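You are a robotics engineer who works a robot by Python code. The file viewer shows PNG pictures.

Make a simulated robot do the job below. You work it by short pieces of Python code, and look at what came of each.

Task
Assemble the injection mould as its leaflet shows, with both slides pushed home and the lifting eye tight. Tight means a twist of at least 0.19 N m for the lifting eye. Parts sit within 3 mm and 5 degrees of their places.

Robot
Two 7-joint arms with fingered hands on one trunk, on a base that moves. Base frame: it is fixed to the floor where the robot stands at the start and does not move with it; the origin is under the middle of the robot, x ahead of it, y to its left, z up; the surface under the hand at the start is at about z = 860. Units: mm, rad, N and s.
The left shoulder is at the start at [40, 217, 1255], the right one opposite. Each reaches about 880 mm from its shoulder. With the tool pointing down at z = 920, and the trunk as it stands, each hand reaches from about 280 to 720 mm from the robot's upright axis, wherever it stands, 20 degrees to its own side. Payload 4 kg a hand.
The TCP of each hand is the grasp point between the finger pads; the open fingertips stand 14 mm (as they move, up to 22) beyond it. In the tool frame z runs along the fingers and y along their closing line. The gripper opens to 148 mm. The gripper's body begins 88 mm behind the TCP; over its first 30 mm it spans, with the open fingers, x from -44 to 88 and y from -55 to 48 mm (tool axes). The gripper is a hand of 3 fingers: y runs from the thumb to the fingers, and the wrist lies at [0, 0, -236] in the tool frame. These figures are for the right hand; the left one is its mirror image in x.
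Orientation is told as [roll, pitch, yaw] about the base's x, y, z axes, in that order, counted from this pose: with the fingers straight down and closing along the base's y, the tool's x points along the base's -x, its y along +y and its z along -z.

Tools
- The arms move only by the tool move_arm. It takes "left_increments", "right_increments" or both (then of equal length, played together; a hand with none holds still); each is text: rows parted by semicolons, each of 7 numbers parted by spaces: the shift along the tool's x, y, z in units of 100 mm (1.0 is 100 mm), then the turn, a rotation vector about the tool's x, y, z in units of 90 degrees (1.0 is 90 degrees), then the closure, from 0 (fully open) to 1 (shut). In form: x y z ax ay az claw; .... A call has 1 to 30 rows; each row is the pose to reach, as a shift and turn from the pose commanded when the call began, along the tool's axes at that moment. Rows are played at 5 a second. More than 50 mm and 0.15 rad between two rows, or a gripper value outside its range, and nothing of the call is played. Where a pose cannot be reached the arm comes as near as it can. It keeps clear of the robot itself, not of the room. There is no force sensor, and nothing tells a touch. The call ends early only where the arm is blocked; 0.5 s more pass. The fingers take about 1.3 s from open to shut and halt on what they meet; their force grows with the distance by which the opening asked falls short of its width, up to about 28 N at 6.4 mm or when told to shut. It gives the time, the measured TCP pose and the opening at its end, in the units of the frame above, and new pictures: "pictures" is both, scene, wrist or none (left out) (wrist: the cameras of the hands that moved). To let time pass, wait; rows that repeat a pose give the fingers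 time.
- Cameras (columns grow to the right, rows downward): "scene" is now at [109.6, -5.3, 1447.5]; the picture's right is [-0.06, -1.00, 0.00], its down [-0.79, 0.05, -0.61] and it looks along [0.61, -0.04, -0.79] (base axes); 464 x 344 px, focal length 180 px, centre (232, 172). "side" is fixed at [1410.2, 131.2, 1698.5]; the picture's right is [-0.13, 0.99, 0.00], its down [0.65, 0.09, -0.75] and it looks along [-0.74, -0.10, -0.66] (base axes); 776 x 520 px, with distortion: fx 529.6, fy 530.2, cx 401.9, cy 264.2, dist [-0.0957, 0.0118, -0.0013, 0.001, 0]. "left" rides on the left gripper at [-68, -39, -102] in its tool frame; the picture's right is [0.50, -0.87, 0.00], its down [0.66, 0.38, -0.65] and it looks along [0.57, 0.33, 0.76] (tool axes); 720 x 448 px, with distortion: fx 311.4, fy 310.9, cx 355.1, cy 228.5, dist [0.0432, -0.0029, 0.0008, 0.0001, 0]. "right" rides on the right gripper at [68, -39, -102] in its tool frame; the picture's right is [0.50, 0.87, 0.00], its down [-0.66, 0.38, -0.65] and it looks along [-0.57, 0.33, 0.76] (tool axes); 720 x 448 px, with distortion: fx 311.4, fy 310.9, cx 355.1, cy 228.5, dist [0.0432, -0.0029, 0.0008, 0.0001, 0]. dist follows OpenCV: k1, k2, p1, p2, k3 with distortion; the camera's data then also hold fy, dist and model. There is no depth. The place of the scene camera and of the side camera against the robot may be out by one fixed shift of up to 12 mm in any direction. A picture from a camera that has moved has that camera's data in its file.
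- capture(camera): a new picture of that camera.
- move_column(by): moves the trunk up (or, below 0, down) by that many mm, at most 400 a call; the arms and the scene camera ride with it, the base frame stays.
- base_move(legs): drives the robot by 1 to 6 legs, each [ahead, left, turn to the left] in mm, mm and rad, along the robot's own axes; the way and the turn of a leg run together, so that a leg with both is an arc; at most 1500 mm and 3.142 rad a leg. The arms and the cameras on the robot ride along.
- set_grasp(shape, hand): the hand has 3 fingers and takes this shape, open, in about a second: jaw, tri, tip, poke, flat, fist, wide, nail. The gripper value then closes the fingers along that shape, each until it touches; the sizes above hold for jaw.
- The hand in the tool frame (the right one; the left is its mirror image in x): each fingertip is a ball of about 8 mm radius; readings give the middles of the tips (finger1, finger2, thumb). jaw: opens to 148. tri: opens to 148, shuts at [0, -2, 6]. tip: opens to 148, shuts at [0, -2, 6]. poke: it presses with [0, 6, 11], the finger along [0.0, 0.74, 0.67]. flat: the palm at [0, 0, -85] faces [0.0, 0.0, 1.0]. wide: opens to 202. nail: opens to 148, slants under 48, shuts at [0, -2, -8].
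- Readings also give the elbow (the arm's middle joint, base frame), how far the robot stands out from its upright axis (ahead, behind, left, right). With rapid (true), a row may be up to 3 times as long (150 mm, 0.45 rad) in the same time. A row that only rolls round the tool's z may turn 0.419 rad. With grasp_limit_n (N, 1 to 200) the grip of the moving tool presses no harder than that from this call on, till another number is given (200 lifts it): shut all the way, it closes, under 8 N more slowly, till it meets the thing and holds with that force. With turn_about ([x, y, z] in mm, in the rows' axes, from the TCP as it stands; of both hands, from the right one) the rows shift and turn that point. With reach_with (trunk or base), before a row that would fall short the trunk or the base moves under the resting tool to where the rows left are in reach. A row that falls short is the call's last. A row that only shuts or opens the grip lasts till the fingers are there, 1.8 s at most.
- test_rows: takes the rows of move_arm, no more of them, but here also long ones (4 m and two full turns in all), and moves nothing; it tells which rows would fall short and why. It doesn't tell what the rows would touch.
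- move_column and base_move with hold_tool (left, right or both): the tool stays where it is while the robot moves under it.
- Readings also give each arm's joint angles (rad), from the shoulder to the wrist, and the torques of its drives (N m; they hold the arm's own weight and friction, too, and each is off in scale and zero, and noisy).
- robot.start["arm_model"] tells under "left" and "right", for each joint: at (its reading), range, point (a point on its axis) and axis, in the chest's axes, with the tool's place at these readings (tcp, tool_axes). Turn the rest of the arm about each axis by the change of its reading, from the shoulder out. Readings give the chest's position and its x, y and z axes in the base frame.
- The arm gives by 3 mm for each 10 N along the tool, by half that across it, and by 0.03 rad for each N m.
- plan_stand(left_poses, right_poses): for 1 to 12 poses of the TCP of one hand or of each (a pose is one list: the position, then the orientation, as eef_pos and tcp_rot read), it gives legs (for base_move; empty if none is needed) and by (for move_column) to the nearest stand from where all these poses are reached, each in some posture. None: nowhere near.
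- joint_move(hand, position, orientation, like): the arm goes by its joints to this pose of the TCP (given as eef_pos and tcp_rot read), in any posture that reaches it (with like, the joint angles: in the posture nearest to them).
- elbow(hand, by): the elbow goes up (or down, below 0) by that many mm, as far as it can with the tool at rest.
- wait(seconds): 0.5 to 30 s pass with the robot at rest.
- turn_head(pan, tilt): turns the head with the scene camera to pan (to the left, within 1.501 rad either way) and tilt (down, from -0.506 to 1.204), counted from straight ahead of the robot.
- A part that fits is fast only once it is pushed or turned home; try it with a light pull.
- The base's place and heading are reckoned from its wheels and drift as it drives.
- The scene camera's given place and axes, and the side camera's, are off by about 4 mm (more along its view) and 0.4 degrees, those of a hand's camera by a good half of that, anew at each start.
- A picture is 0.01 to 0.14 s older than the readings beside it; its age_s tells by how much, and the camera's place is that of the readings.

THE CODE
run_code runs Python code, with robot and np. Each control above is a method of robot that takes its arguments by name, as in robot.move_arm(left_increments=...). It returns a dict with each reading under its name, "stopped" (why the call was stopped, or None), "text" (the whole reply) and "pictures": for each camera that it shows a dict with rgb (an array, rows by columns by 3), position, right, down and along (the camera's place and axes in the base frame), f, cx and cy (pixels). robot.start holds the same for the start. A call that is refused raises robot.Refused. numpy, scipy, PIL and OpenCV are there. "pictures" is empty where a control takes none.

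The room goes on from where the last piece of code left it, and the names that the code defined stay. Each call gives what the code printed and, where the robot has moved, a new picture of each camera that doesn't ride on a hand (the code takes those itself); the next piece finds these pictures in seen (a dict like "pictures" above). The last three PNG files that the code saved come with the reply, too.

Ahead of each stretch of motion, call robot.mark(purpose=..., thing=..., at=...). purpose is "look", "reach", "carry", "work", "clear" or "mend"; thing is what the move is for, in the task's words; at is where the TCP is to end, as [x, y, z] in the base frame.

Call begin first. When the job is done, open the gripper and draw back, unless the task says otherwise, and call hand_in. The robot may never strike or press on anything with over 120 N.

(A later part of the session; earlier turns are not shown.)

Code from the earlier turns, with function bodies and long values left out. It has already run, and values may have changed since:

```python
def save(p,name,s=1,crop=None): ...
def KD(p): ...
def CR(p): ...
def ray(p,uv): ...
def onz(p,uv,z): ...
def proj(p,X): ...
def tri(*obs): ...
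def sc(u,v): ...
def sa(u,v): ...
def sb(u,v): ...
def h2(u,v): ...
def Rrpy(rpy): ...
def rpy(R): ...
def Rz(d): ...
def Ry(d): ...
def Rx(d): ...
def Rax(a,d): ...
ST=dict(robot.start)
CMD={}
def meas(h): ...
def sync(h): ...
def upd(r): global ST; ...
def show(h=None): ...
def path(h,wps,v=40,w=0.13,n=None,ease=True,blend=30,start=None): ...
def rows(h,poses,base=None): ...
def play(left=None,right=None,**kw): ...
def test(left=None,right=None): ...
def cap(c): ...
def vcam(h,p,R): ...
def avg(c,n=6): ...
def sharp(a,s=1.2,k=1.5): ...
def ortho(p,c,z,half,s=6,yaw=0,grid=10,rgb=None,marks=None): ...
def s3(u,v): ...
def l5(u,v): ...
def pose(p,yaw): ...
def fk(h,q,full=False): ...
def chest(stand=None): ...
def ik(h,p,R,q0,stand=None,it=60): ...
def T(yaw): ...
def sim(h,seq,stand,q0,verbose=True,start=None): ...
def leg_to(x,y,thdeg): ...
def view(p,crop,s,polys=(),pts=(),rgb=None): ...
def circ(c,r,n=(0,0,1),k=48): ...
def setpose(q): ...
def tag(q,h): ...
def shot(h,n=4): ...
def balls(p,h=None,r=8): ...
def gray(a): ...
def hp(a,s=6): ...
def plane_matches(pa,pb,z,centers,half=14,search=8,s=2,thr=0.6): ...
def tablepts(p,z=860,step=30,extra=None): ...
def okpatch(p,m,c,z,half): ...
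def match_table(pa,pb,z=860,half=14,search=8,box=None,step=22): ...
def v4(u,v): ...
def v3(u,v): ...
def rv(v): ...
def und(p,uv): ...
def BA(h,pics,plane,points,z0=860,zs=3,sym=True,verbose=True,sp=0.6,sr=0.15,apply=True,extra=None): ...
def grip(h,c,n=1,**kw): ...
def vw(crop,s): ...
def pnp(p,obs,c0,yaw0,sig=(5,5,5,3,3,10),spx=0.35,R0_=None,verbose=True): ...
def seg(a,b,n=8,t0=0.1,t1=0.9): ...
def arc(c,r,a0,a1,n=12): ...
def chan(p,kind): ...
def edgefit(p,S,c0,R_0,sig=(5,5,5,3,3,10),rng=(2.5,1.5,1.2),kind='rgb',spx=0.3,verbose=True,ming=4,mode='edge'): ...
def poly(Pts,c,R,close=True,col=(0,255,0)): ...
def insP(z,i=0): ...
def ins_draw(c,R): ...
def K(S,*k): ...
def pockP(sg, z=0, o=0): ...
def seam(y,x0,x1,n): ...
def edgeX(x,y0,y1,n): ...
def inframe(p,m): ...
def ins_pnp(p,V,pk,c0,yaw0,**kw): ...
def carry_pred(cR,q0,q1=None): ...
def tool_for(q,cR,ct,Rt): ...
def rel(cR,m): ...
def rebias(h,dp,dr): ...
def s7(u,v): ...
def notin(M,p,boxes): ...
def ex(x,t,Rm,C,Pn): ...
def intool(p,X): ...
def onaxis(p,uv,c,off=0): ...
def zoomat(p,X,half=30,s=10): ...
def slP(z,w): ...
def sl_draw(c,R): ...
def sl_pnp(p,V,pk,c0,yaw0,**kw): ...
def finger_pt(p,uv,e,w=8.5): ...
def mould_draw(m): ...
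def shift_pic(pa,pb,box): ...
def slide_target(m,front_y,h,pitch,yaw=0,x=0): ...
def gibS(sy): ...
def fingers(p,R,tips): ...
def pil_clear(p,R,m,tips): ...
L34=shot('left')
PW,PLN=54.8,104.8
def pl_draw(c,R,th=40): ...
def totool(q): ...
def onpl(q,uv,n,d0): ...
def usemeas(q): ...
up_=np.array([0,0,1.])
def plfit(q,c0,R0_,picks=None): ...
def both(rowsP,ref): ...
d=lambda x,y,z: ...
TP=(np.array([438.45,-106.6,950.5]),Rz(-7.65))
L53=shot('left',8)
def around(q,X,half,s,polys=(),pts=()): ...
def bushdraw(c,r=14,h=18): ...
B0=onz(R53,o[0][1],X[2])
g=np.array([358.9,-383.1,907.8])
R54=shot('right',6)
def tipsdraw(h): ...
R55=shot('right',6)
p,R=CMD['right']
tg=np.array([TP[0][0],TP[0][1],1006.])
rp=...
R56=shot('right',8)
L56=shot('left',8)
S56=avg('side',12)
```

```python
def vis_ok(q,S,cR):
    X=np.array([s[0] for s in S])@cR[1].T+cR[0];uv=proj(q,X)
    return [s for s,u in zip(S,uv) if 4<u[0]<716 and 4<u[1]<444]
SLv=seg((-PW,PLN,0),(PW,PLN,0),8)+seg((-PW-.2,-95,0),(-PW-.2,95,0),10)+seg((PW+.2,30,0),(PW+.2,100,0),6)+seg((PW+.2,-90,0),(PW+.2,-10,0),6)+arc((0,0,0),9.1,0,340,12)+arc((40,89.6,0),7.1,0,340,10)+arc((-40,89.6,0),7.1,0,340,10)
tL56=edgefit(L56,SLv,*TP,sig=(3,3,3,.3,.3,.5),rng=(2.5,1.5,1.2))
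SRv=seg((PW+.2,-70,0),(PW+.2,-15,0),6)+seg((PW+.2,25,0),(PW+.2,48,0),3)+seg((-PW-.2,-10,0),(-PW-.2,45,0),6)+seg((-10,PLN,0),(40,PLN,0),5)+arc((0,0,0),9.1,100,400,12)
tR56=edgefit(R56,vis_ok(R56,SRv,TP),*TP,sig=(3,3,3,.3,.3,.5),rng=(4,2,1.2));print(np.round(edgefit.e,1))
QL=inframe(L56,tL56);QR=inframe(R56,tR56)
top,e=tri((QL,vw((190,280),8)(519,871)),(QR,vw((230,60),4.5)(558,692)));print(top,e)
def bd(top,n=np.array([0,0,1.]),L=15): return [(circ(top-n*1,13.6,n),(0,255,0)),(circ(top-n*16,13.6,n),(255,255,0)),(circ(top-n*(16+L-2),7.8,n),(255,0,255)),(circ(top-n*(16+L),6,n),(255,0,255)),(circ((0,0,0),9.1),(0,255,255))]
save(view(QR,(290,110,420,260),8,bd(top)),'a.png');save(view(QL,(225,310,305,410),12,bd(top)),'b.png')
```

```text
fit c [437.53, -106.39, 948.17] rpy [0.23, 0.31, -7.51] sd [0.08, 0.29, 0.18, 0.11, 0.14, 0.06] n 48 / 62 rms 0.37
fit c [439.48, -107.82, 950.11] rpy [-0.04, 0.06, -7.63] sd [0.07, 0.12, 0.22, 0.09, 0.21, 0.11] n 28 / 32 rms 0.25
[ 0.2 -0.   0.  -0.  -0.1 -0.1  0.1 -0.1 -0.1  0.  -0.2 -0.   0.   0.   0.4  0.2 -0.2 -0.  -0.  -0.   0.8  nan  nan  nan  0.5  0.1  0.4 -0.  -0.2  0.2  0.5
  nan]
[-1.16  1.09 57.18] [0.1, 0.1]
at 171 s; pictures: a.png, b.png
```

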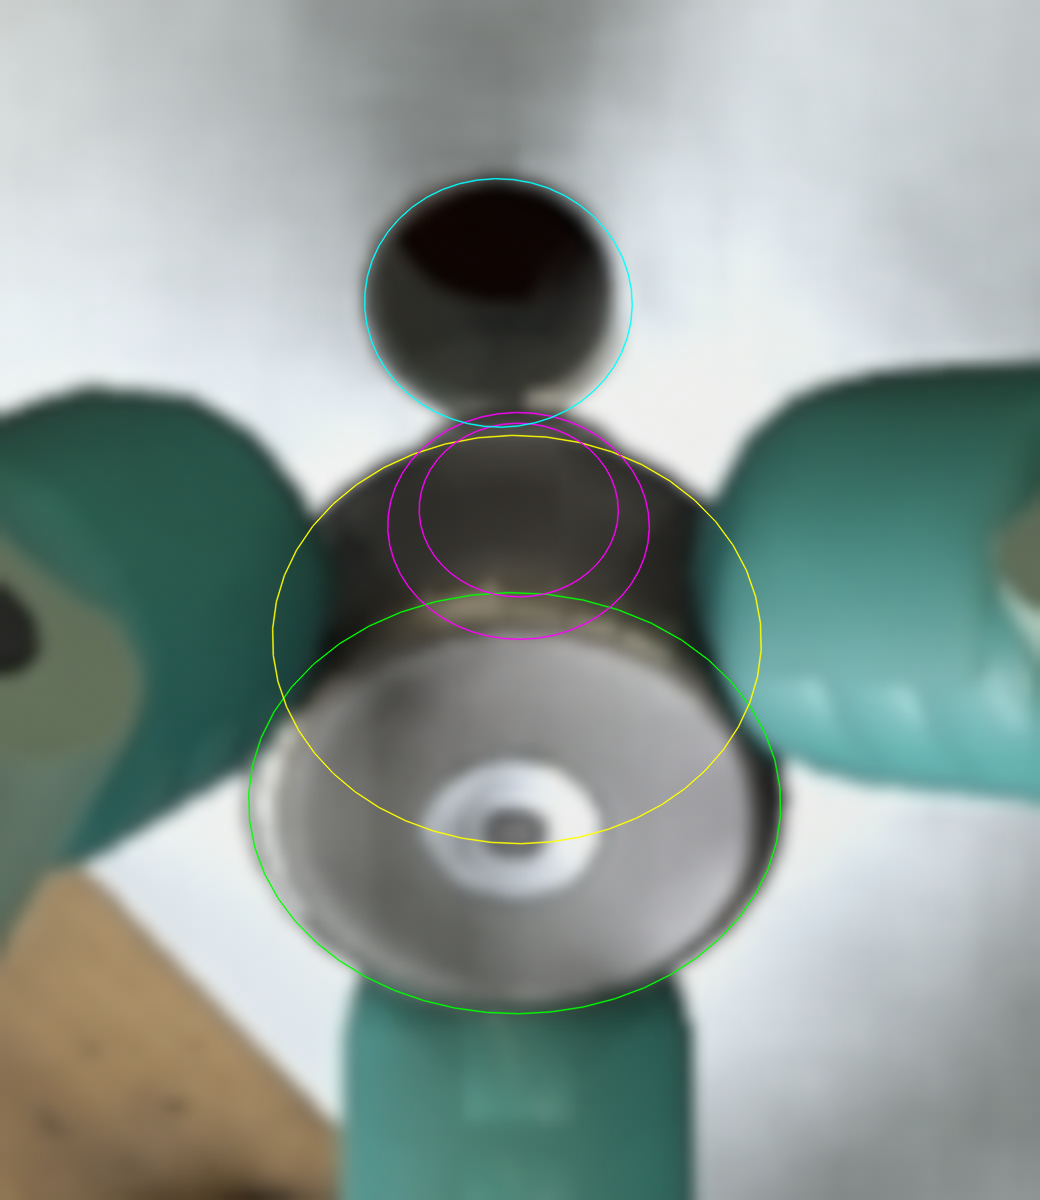

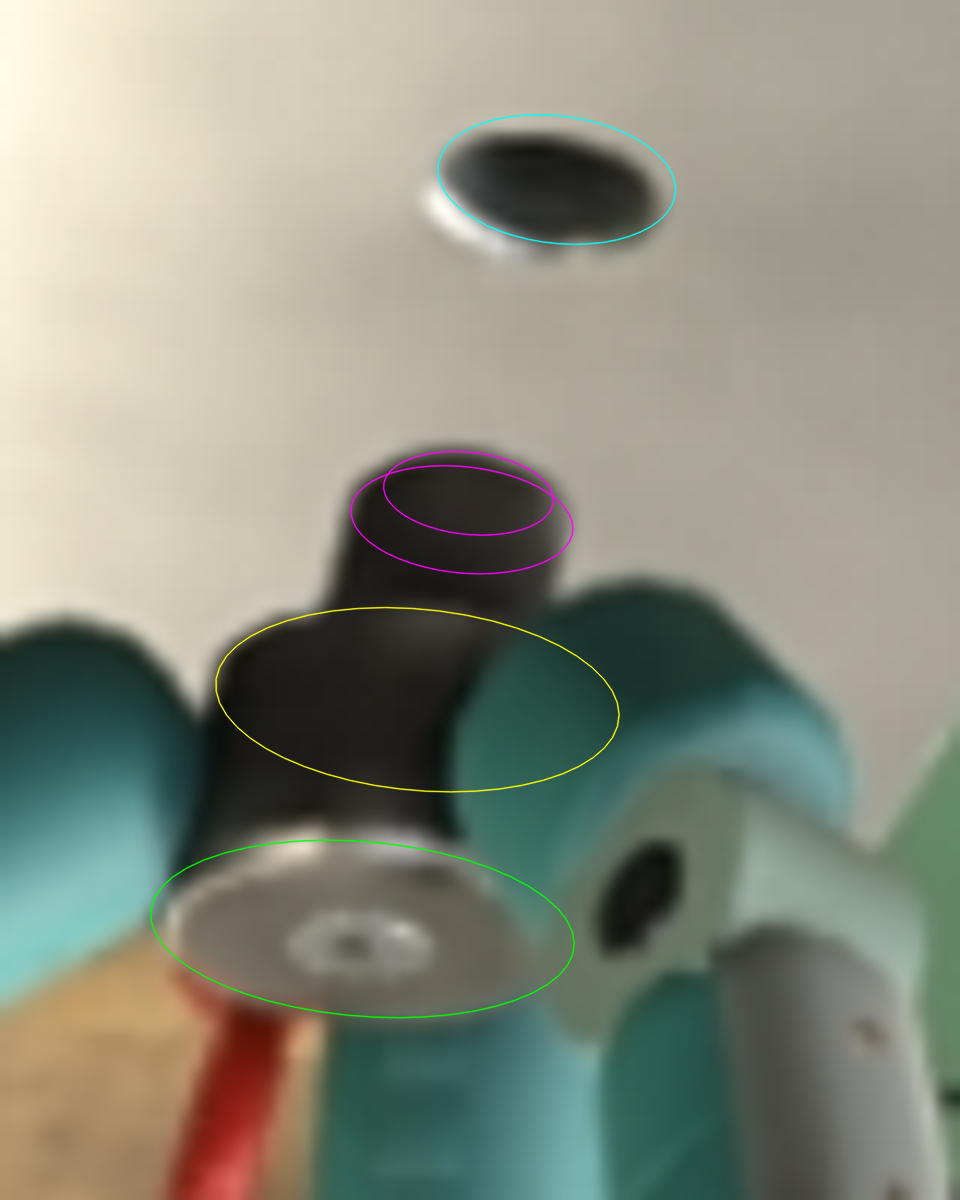

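```python
p,R=CMD['right'];dd=TP[1]@np.array([1.1,-0.9,0])
rp=[(p+dd*s-up_*z,R,1.0) for s,z in[(0.4,3),(0.9,10),(1,17),(1,22),(1,26),(1,30),(1,34),(1,38),(1,41)]]
r=play(right=rp)
show('right');print(ST['right_fingertips'],ST['right_joint torques'])
R57=shot('right',8);L57=shot('left',8)
QL=inframe(L57,tL56)
save(view(R57,(230,110,490,330),5,pl_draw(*TP)),'a.png');save(view(QL,(205,295,325,385),10,bd(np.array([0,0,16.]))[:2]),'b.png')
```

```text
right pos [ 441.1 -108.4  964.6] rpy [0.29, -0.17, 19.94] w 24.2 cmd-meas [-1.68  0.76  0.4 ] q [1.4, 0.39, -1.54, 1.95, -2.37, 1.95, 2.01] elb [363.5, -377.0, 1197.6]
t 173.3 stopped None base [29.1, -3.8, -0.138] chest [34.2, -3.6, 1258.5]
[[17.3, 8.2, 5.7], [-16.5, 8.7, 6.4], [-0.2, -19.6, 5.9]] [12.85, 2.13, 5.26, 1.65, -0.56, -0.2, 0.01]
shot right cmd [ 439.42 -107.64  965.  ] meas-cmd [ 1.68 -0.76 -0.4 ] pic-cmd [ 0.61 -4.1  -0.51] rot [0.33, -0.06, -0.06] [0.24, 0.06, -0.07] w 24.2
shot left cmd [ 470.   90. 1010.] meas-cmd [ 0.8 -1.7  0.2] pic-cmd [ 2.48 -2.3  -0.78] rot [0.0, 0.16, -0.18] [-0.04, 0.08, -0.21] w 147.6
at 173 s; pictures: scene, side, a.png, b.png
```

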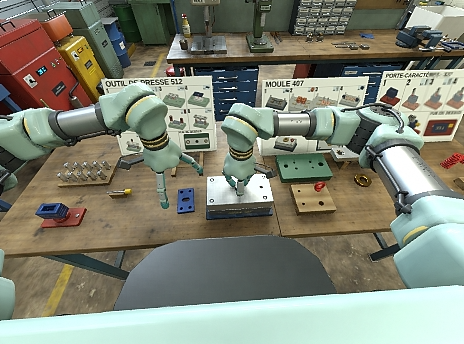

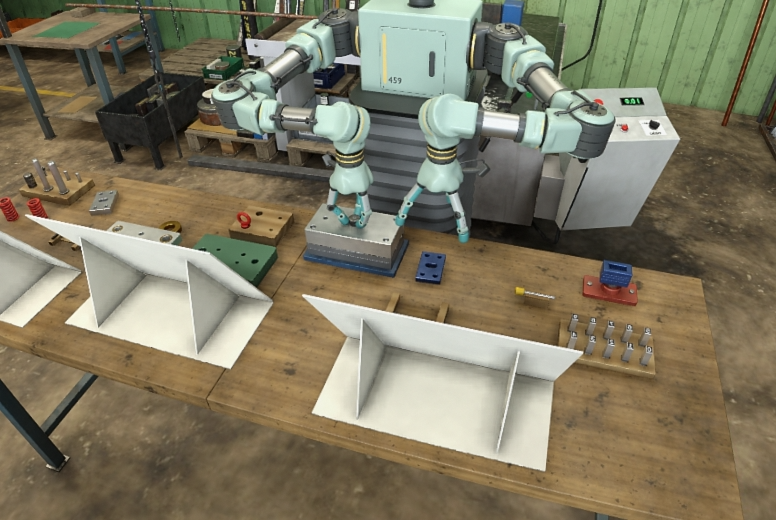

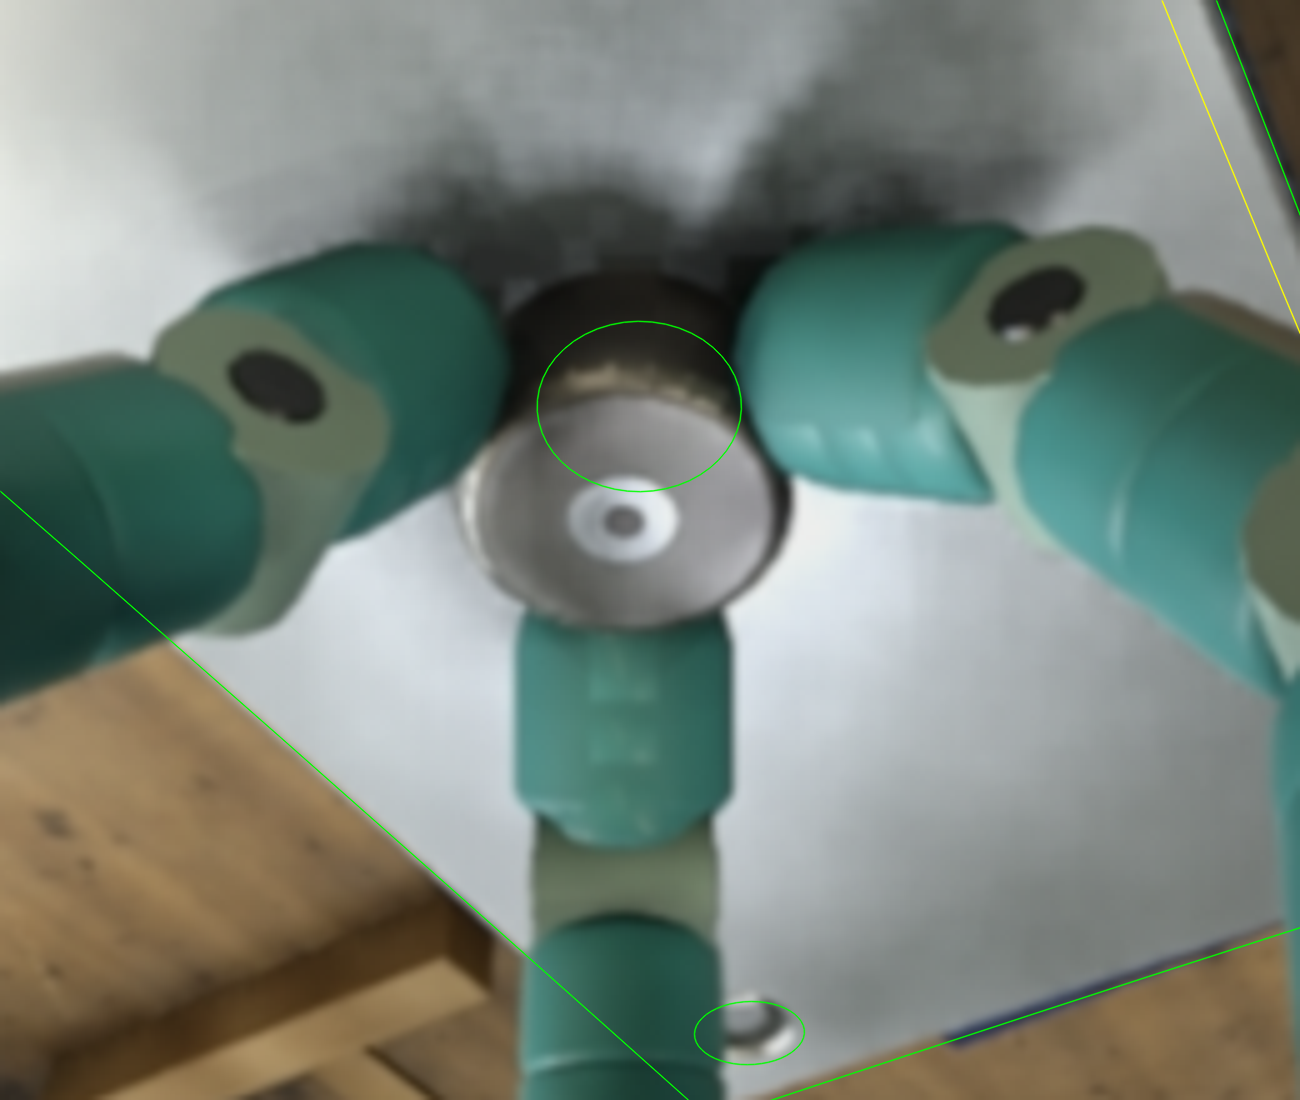

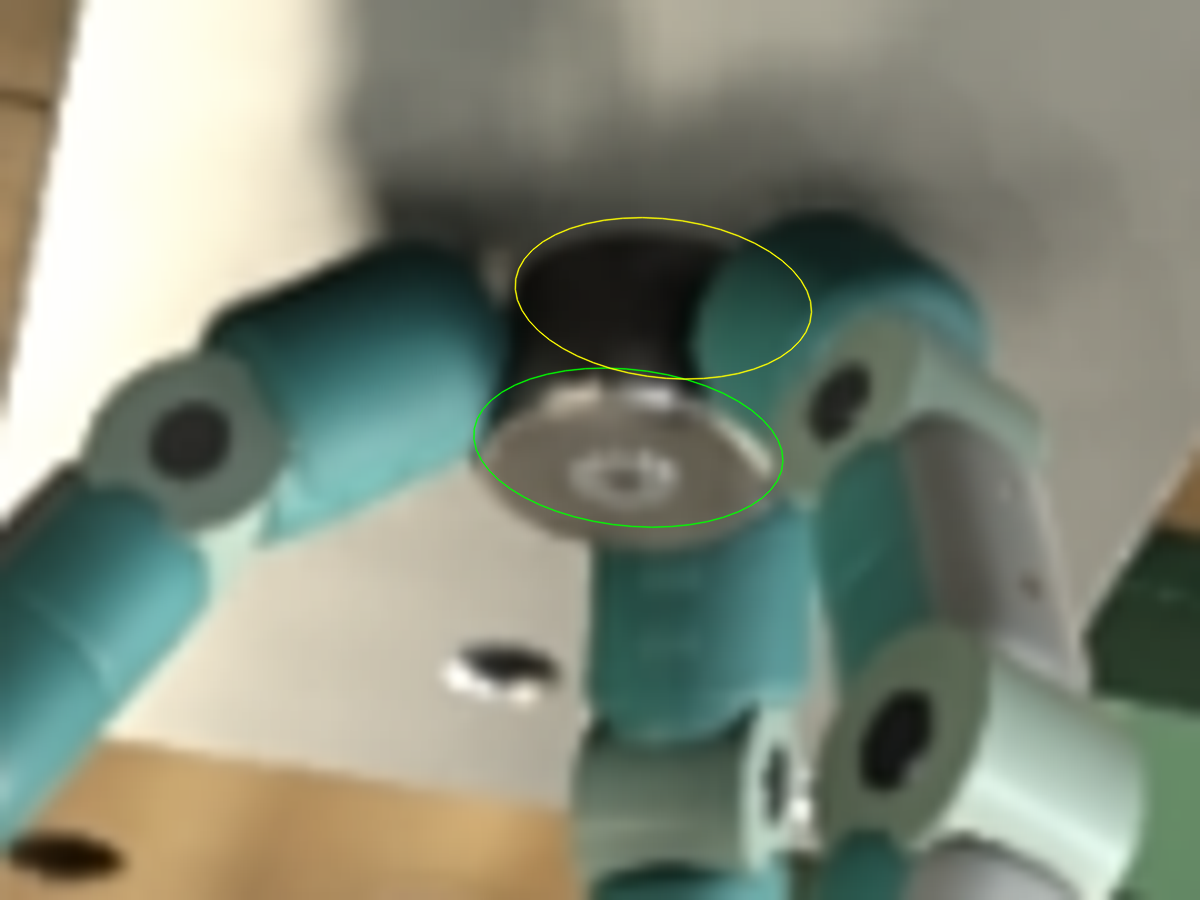

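```python
p,R=CMD['right']
r=play(right=[(p-up_*2.2,R,1.0)])
print(ST['right_joint torques'],ST['right_eef_pos'])
robot.mark(purpose='clear',thing='sprue bush',at=(p+up_*35).round().tolist())
r=play(right=[(p-up_*1.0,R,0.68)])
print(ST['right_joint torques'],ST['right_eef_pos'])
R58=shot('right',8);L58=shot('left',8)
QL=inframe(L58,tL56)
save(view(QL,(205,295,325,385),10,bd(np.array([0,0,16.]))[:2]),'a.png')
SC58=avg('scene',12);S58=avg('side',12)
save(view(SC58,(270,130,420,230),9),'b.png');save(view(S58,(80,190,300,290),6),'c.png')
print(tri((L34,h2(849,743)),(L53,h2(505,843))))
```

```text
[12.09, 2.06, 5.06, 0.54, -0.78, -0.49, 0.01] [441.2, -108.4, 964.3]
[12.96, 1.37, 5.17, 2.6, 0.0, 0.02, 0.09] [441.1, -108.4, 965.6]
shot right cmd [ 439.42 -107.64  964.  ] meas-cmd [ 1.68 -0.76  1.6 ] pic-cmd [ 2.89 -3.66  0.55] rot [0.33, -0.06, -0.12] [0.29, 0.06, -0.14] w 33.6
shot left cmd [ 470.   90. 1010.] meas-cmd [ 1.2 -1.8 -0.1] pic-cmd [ 2.66 -2.59 -0.9 ] rot [0.0, 0.16, -0.18] [-0.03, 0.1, -0.21] w 147.6
(array([  414.24, -1084.51,   722.07]), [0.1, 0.1])
at 175 s; pictures: scene, side, a.png, b.png, c.png
```

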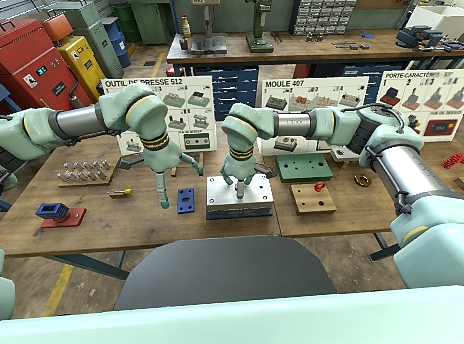

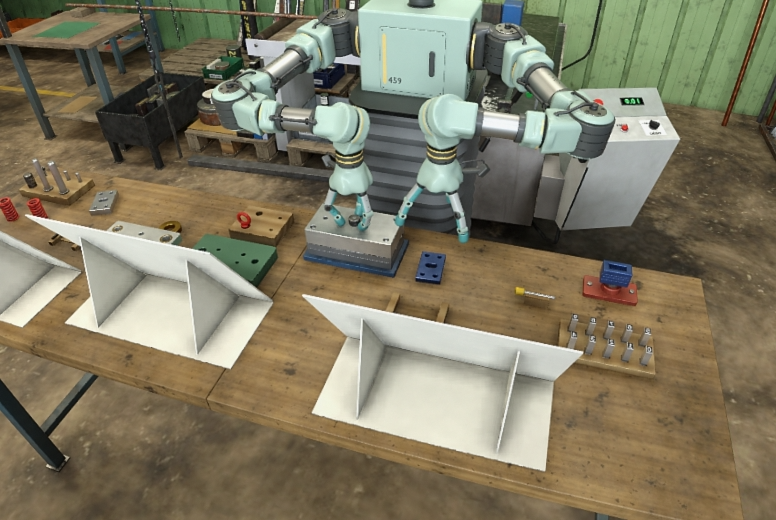

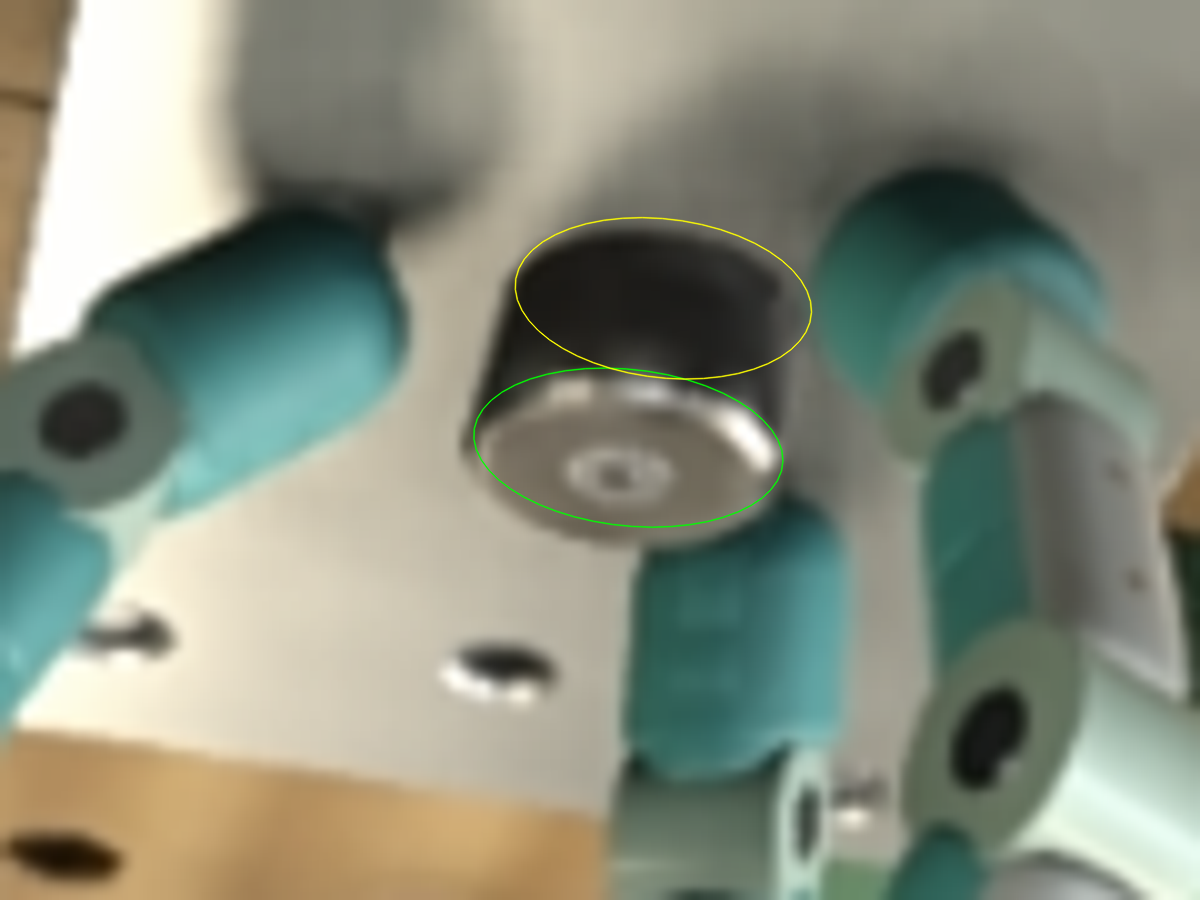

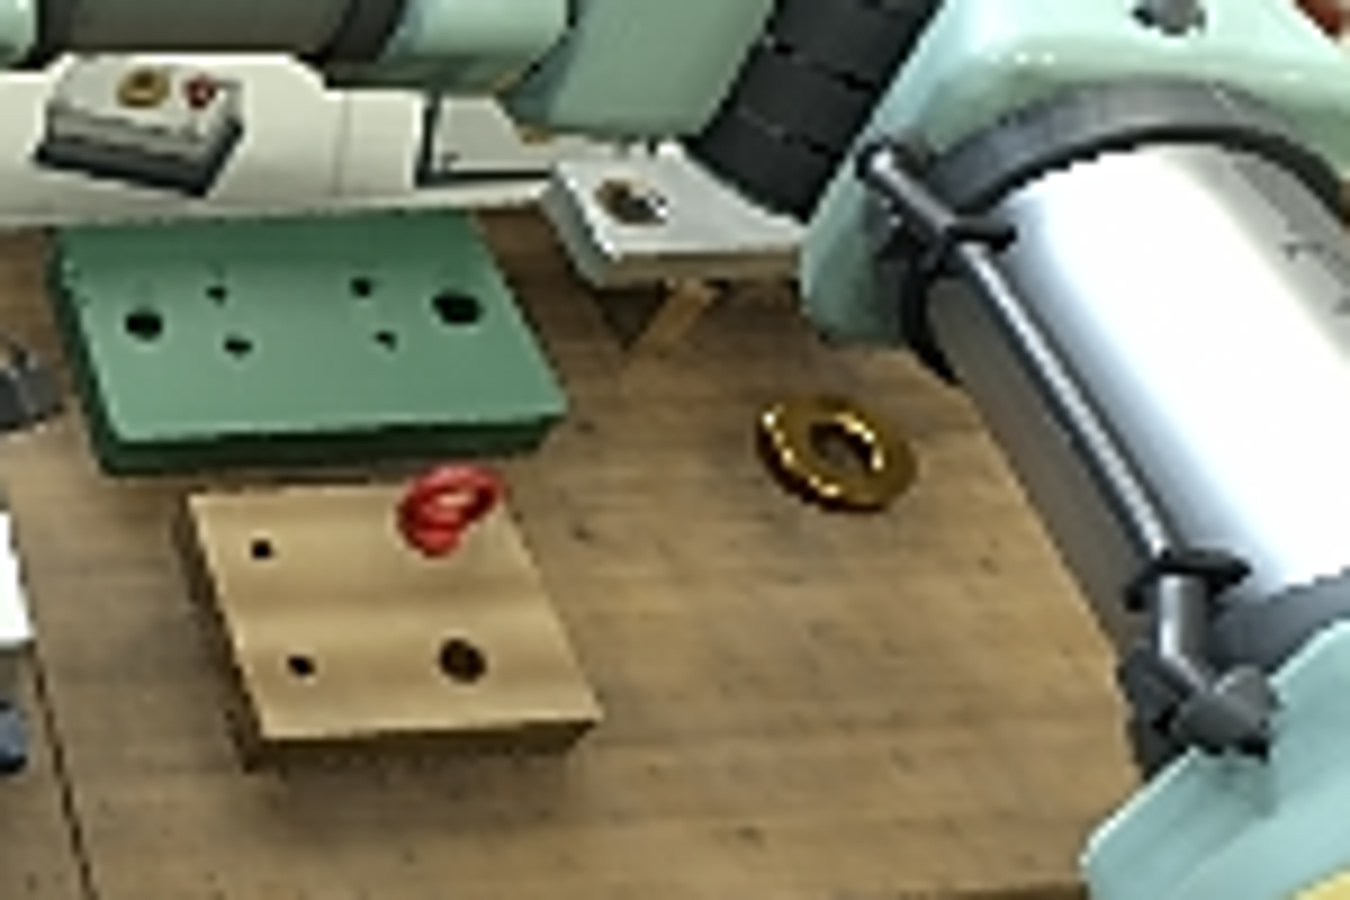

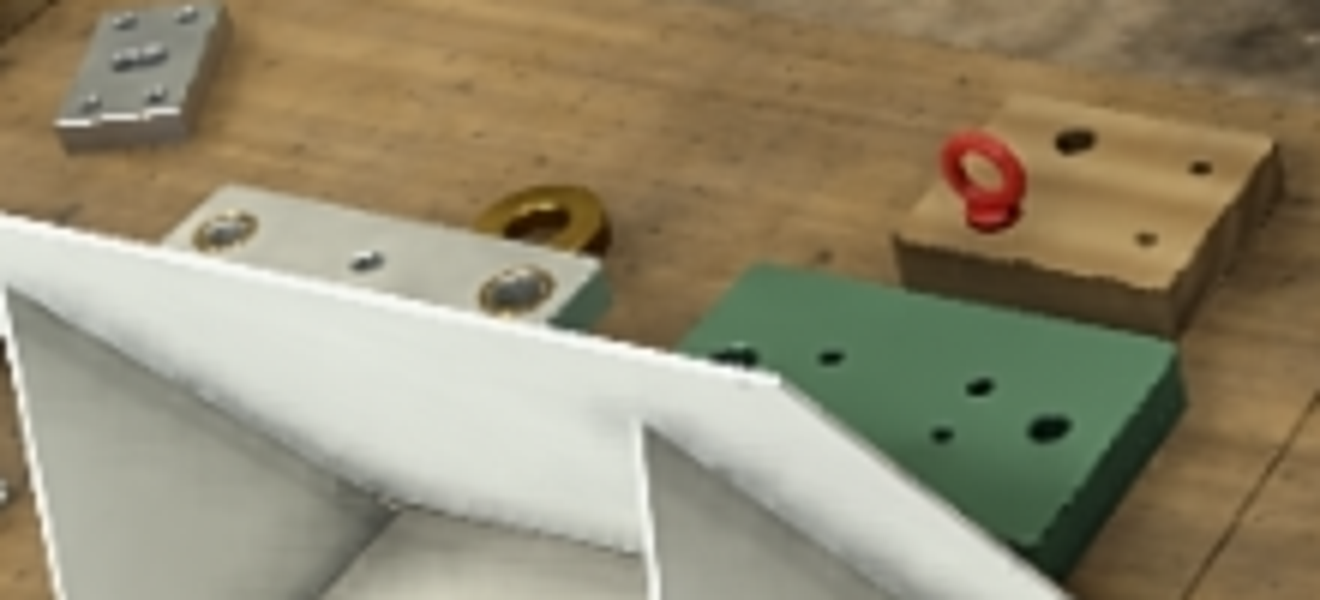

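```python
uS=vw((270,130),9);uD=vw((80,190),6)
ref,e=tri((SC58,uS(462,660)),(S58,uD(1076,141)));off=np.array([358.9,-383.1,890.5])-ref;print(ref,e,off)
X,e=tri((SC58,uS(842,445)),(S58,uD(540,220)));print('ring',X+off,e)
X,e=tri((SC58,uS(612,255)),(S58,uD(600,258)));print('press plate near-left top corner',X+off,e)
X,e=tri((SC58,uS(565,410)),(S58,uD(753,262)));print('green near-right corner',X+off,e)
print(onz(L34,h2(849,743),875),onz(L53,h2(505,843),875))
# closer looks at the ring in older pictures
ims=[]
for q,half in[(L34,30),(L53,22)]:
    im,cr=around(q,np.array([421,-612,870.]),half,630/(2*half));ims.append(im[:630,:630]);print(cr)
save(np.hstack(ims),'a.png')
```

```text
[ 362.74 -383.55  898.34] [1.5, 1.5] [-3.84  0.45 -7.84]
ring [ 427.04 -605.32  876.58] [2.4, 2.4]
press plate near-left top corner [ 509.98 -521.1   927.96] [3.3, 3.3]
green near-right corner [ 459.91 -487.21  890.86] [3.0, 3.0]
[ 429.75 -600.69  875.  ] [ 427.59 -594.34  875.  ]
(388, 340, 448, 400)
(227, 399, 271, 443)
at 175 s; pictures: a.png
```

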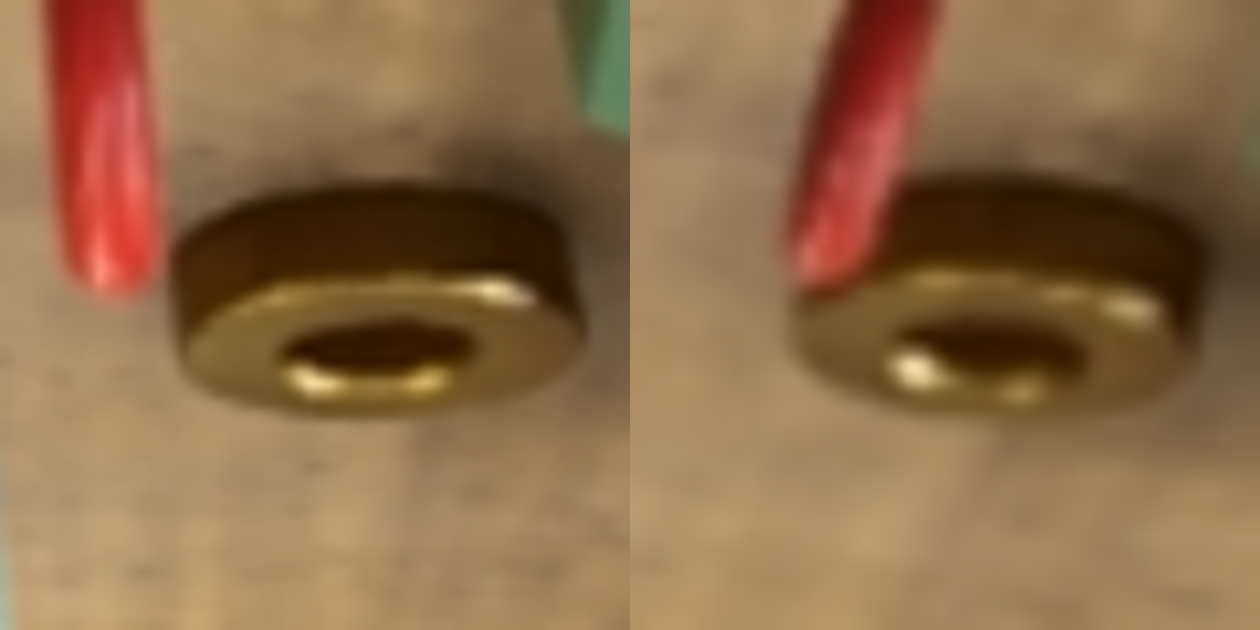

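```python
p,R=CMD['right']
rp=path('right',[(p+up_*34,R,0.62),(np.array([430,-480,992.]),T(22),0.45),(np.array([428,-602,930.]),T(22),0.42)],v=45,blend=40)
rp=[(p+up_*4,R,0.66),(p+up_*14,R,0.64)]+path('right',[(p+up_*34+[0,-8,0],R,0.62),(np.array([430,-500,990.]),T(22),0.45),(np.array([428,-602,930.]),T(22),0.42)],v=44,blend=40,start=(p+up_*14,R,0.64))
print(np.array([x[0] for x in rp]))
test(right=rp+[(np.array([428,-602,876.]),T(22),0.42)])
```

```text
[[ 439.42 -107.64  968.  ]
 [ 439.42 -107.64  978.  ]
 [ 439.41 -113.49  991.57]
 [ 438.79 -141.37  997.46]
 [ 437.74 -184.34  996.57]
 [ 436.68 -227.3   995.68]
 [ 435.63 -270.27  994.78]
 [ 434.58 -313.24  993.89]
 [ 433.52 -356.2   992.99]
 [ 432.47 -399.17  992.1 ]
 [ 431.42 -442.13  991.2 ]
 [ 430.4  -484.56  988.4 ]
 [ 429.53 -524.08  975.33]
 [ 428.8  -561.25  953.97]
 [ 428.25 -589.03  937.63]
 [ 428.   -602.    930.  ]]
every row is in reach
right fingertips at the last pose, as now bent (base frame): [[399.0, -599.0, 869.0], [449.0, -578.0, 870.0], [440.0, -631.0, 869.0]]
at 175 s; pictures: scene, side
```

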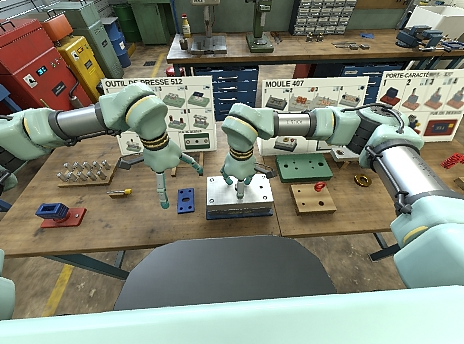

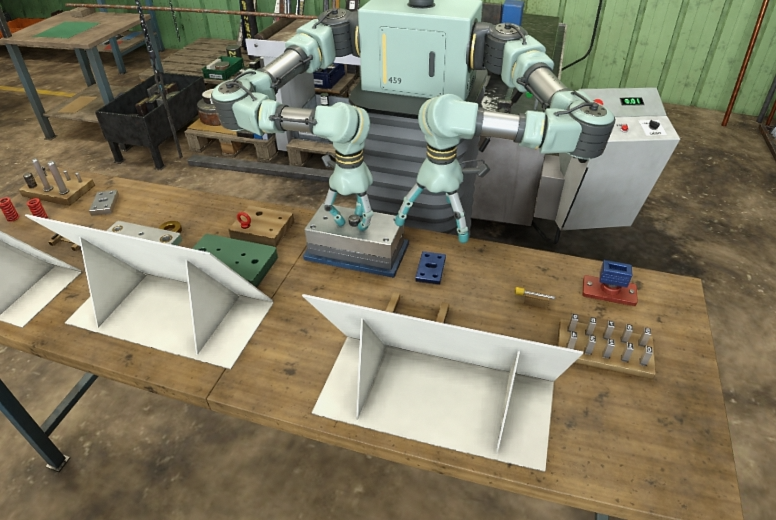

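```python
robot.mark(purpose='reach',thing='locating ring',at=[428,-602,877])
r=play(right=rp)
show('right')
R59=shot('right',8);L59=shot('left',8)
save(R59,'a.png',2)
save(view(inframe(L59,tL56),(205,295,325,385),10,bd(np.array([0,0,16.]))[:2]),'b.png')
```

```text
right pos [ 426.2 -604.2  929.7] rpy [0.11, -0.06, 21.89] w 84.8 cmd-meas [1.8 2.2 0.3] q [1.37, 1.19, -1.58, 1.32, -2.08, 1.62, 0.7] elb [151.1, -572.3, 1225.7]
t 178.8 stopped None base [29.2, -3.9, -0.138] chest [33.3, -5.6, 1258.0]
shot right cmd [ 428. -602.  930.] meas-cmd [-1.8 -2.2 -0.3] pic-cmd [-1.24 -5.18 -2.02] rot [0.13, -0.01, -0.11] [0.2, -0.07, -0.09] w 84.8
shot left cmd [ 470.   90. 1010.] meas-cmd [ 2.1 -2.2 -0.3] pic-cmd [ 2.78 -4.   -1.13] rot [0.08, 0.08, -0.07] [0.07, 0.09, -0.2] w 147.6
at 179 s; pictures: scene, side, a.png, b.png
```

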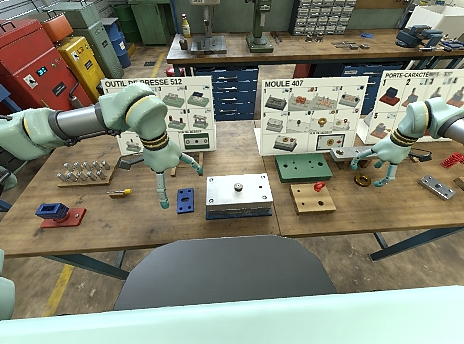

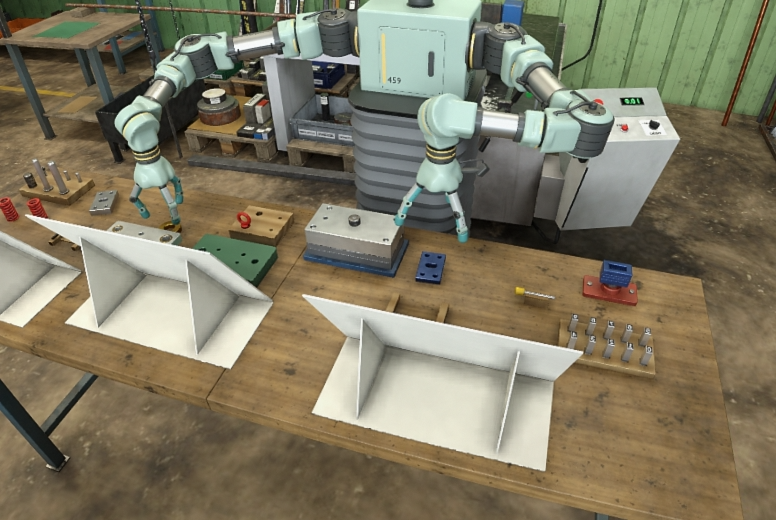

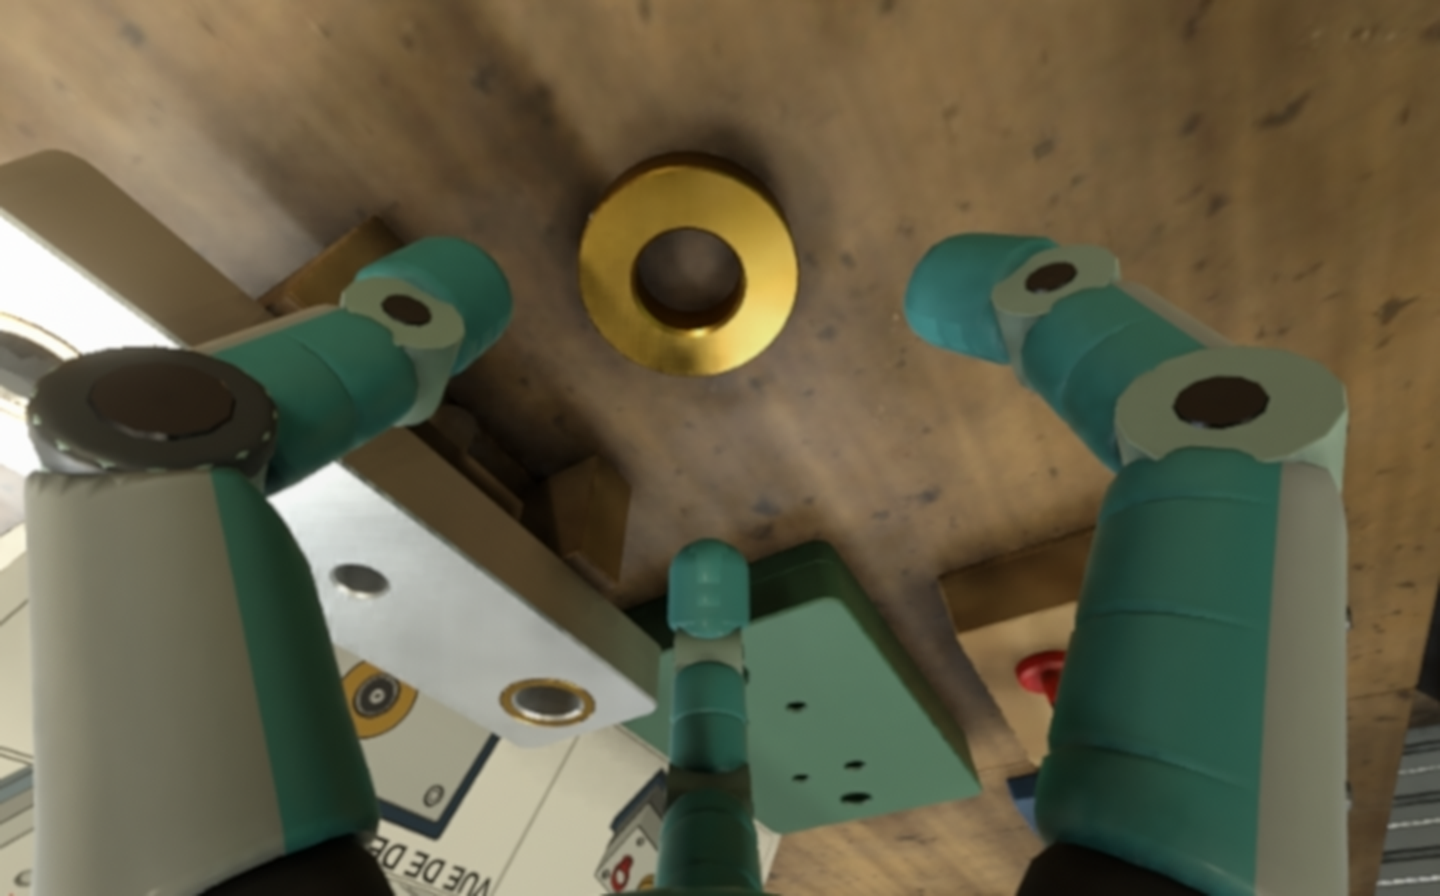

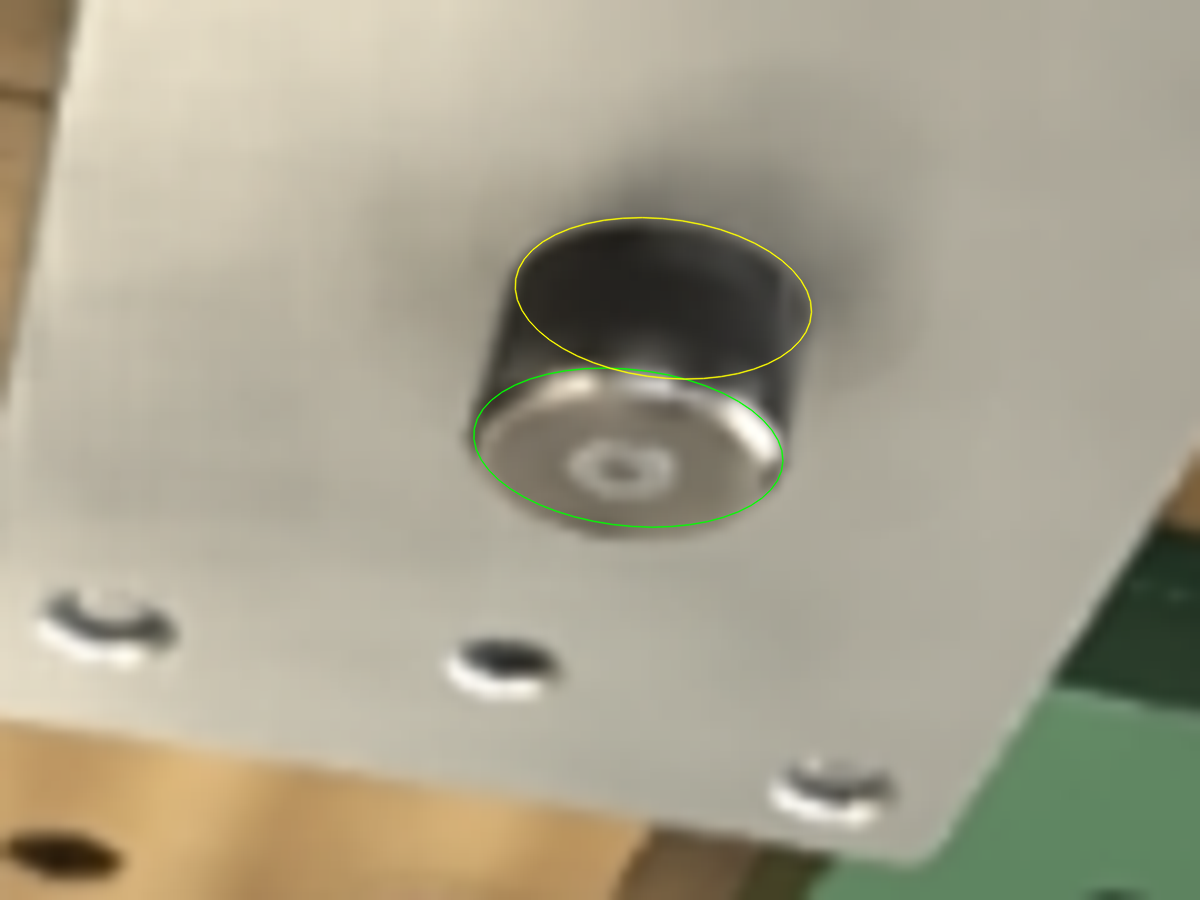

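```python
o1=(R59,h2(689,279));o2=(L34,vw((388,340),10.5)(381,357));o3=(L53,vw((227,399),630/44)(988-630,357))
print(tri(o1,o2),tri(o1,o3),tri(o1,o2,o3))
for z in(872,874,876):
    P4=[onz(R59,h2(*u),z) for u in[(580,270),(798,270),(689,166),(689,377)]];print(z,np.linalg.norm(P4[0]-P4[1]),np.linalg.norm(P4[2]-P4[3]),np.mean(P4,0))
def ringdraw(c,ro=30,ri=14.3,h=14,n=np.array([0,0,1.])): return [(circ(c-n*0.7,ro,n),(0,255,0)),(circ(c-n*h,ro,n),(255,255,0)),(circ(c,ri+1.5,n),(0,255,255)),(circ(c-n*h,ri,n),(255,0,255))]
RC=onz(R59,h2(689,279),874.)
print(RC)
ims=[]
for q,half in[(R59,70),(L34,30)]:
    im,cr=around(q,RC-[0,0,6],half,700/(2*half),ringdraw(RC));ims.append(im[:700,:700])
save(np.hstack(ims),'a.png')
```

```text
(array([ 428.54, -609.97,  875.3 ]), [0.2, 0.2]) (array([ 427.83, -609.72,  874.6 ]), [1.1, 1.1]) (array([ 427.97, -609.82,  874.89]), [0.9, 0.5, 1.3])
872 58.2868919414608 60.013038819581006 [ 429.5  -609.22  872.  ]
874 57.555108070689606 59.259583413376795 [ 428.86 -609.9   874.  ]
876 56.82332419991836 58.506128007172585 [ 428.22 -610.57  876.  ]
[ 429.16 -609.53  874.  ]
at 179 s; pictures: a.png
```

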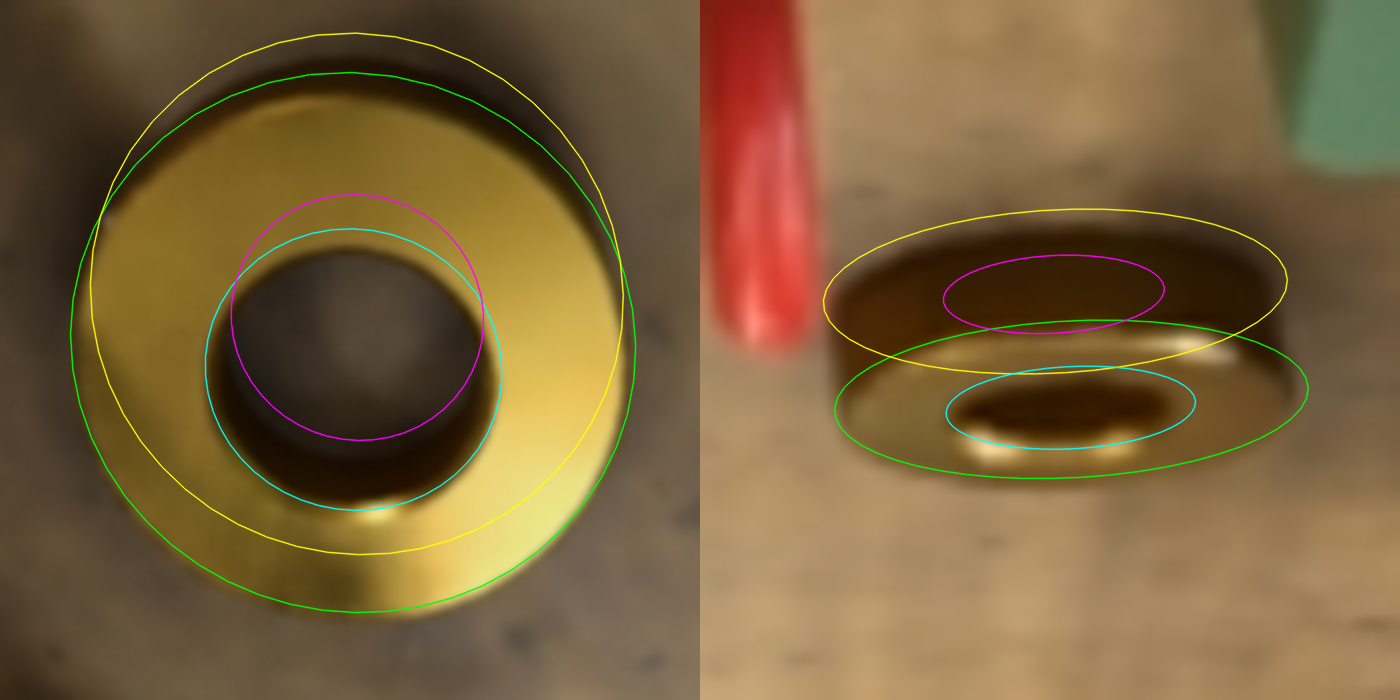

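```python
RC=np.array([429.8,-608.8,874.7]);g=RC+[0,0,1.7]
robot.mark(purpose='reach',thing='locating ring',at=g.round().tolist())
rp=path('right',[(g+up_*24,T(22),0.48),(g,T(22),0.5)],v=14,n=6,blend=8)
r=play(right=rp)
show('right');print(ST['right_joint torques'])
R60=shot('right',6)
save(view(R60,(200,90,520,350),4,ringdraw(RC,29.3,14.3,13.7)),'a.png')
```

```text
right pos [ 431.  -610.7  875.8] rpy [0.11, -0.06, 21.89] w 74.0 cmd-meas [-1.2  1.9  0.6] q [1.29, 1.13, -1.63, 1.21, -1.99, 1.47, 0.7] elb [167.5, -561.7, 1202.7]
t 180.6 stopped None base [29.2, -3.9, -0.138] chest [34.9, -6.8, 1255.2]
[10.04, 6.31, 5.01, 0.55, 0.09, -0.13, -0.02]
shot right cmd [ 429.8 -608.8  876.4] meas-cmd [ 1.2 -1.9 -0.6] pic-cmd [ 1.47 -3.98 -0.7 ] rot [0.13, -0.01, -0.11] [0.26, -0.02, -0.1] w 74.0
at 181 s; pictures: scene, side, a.png
```

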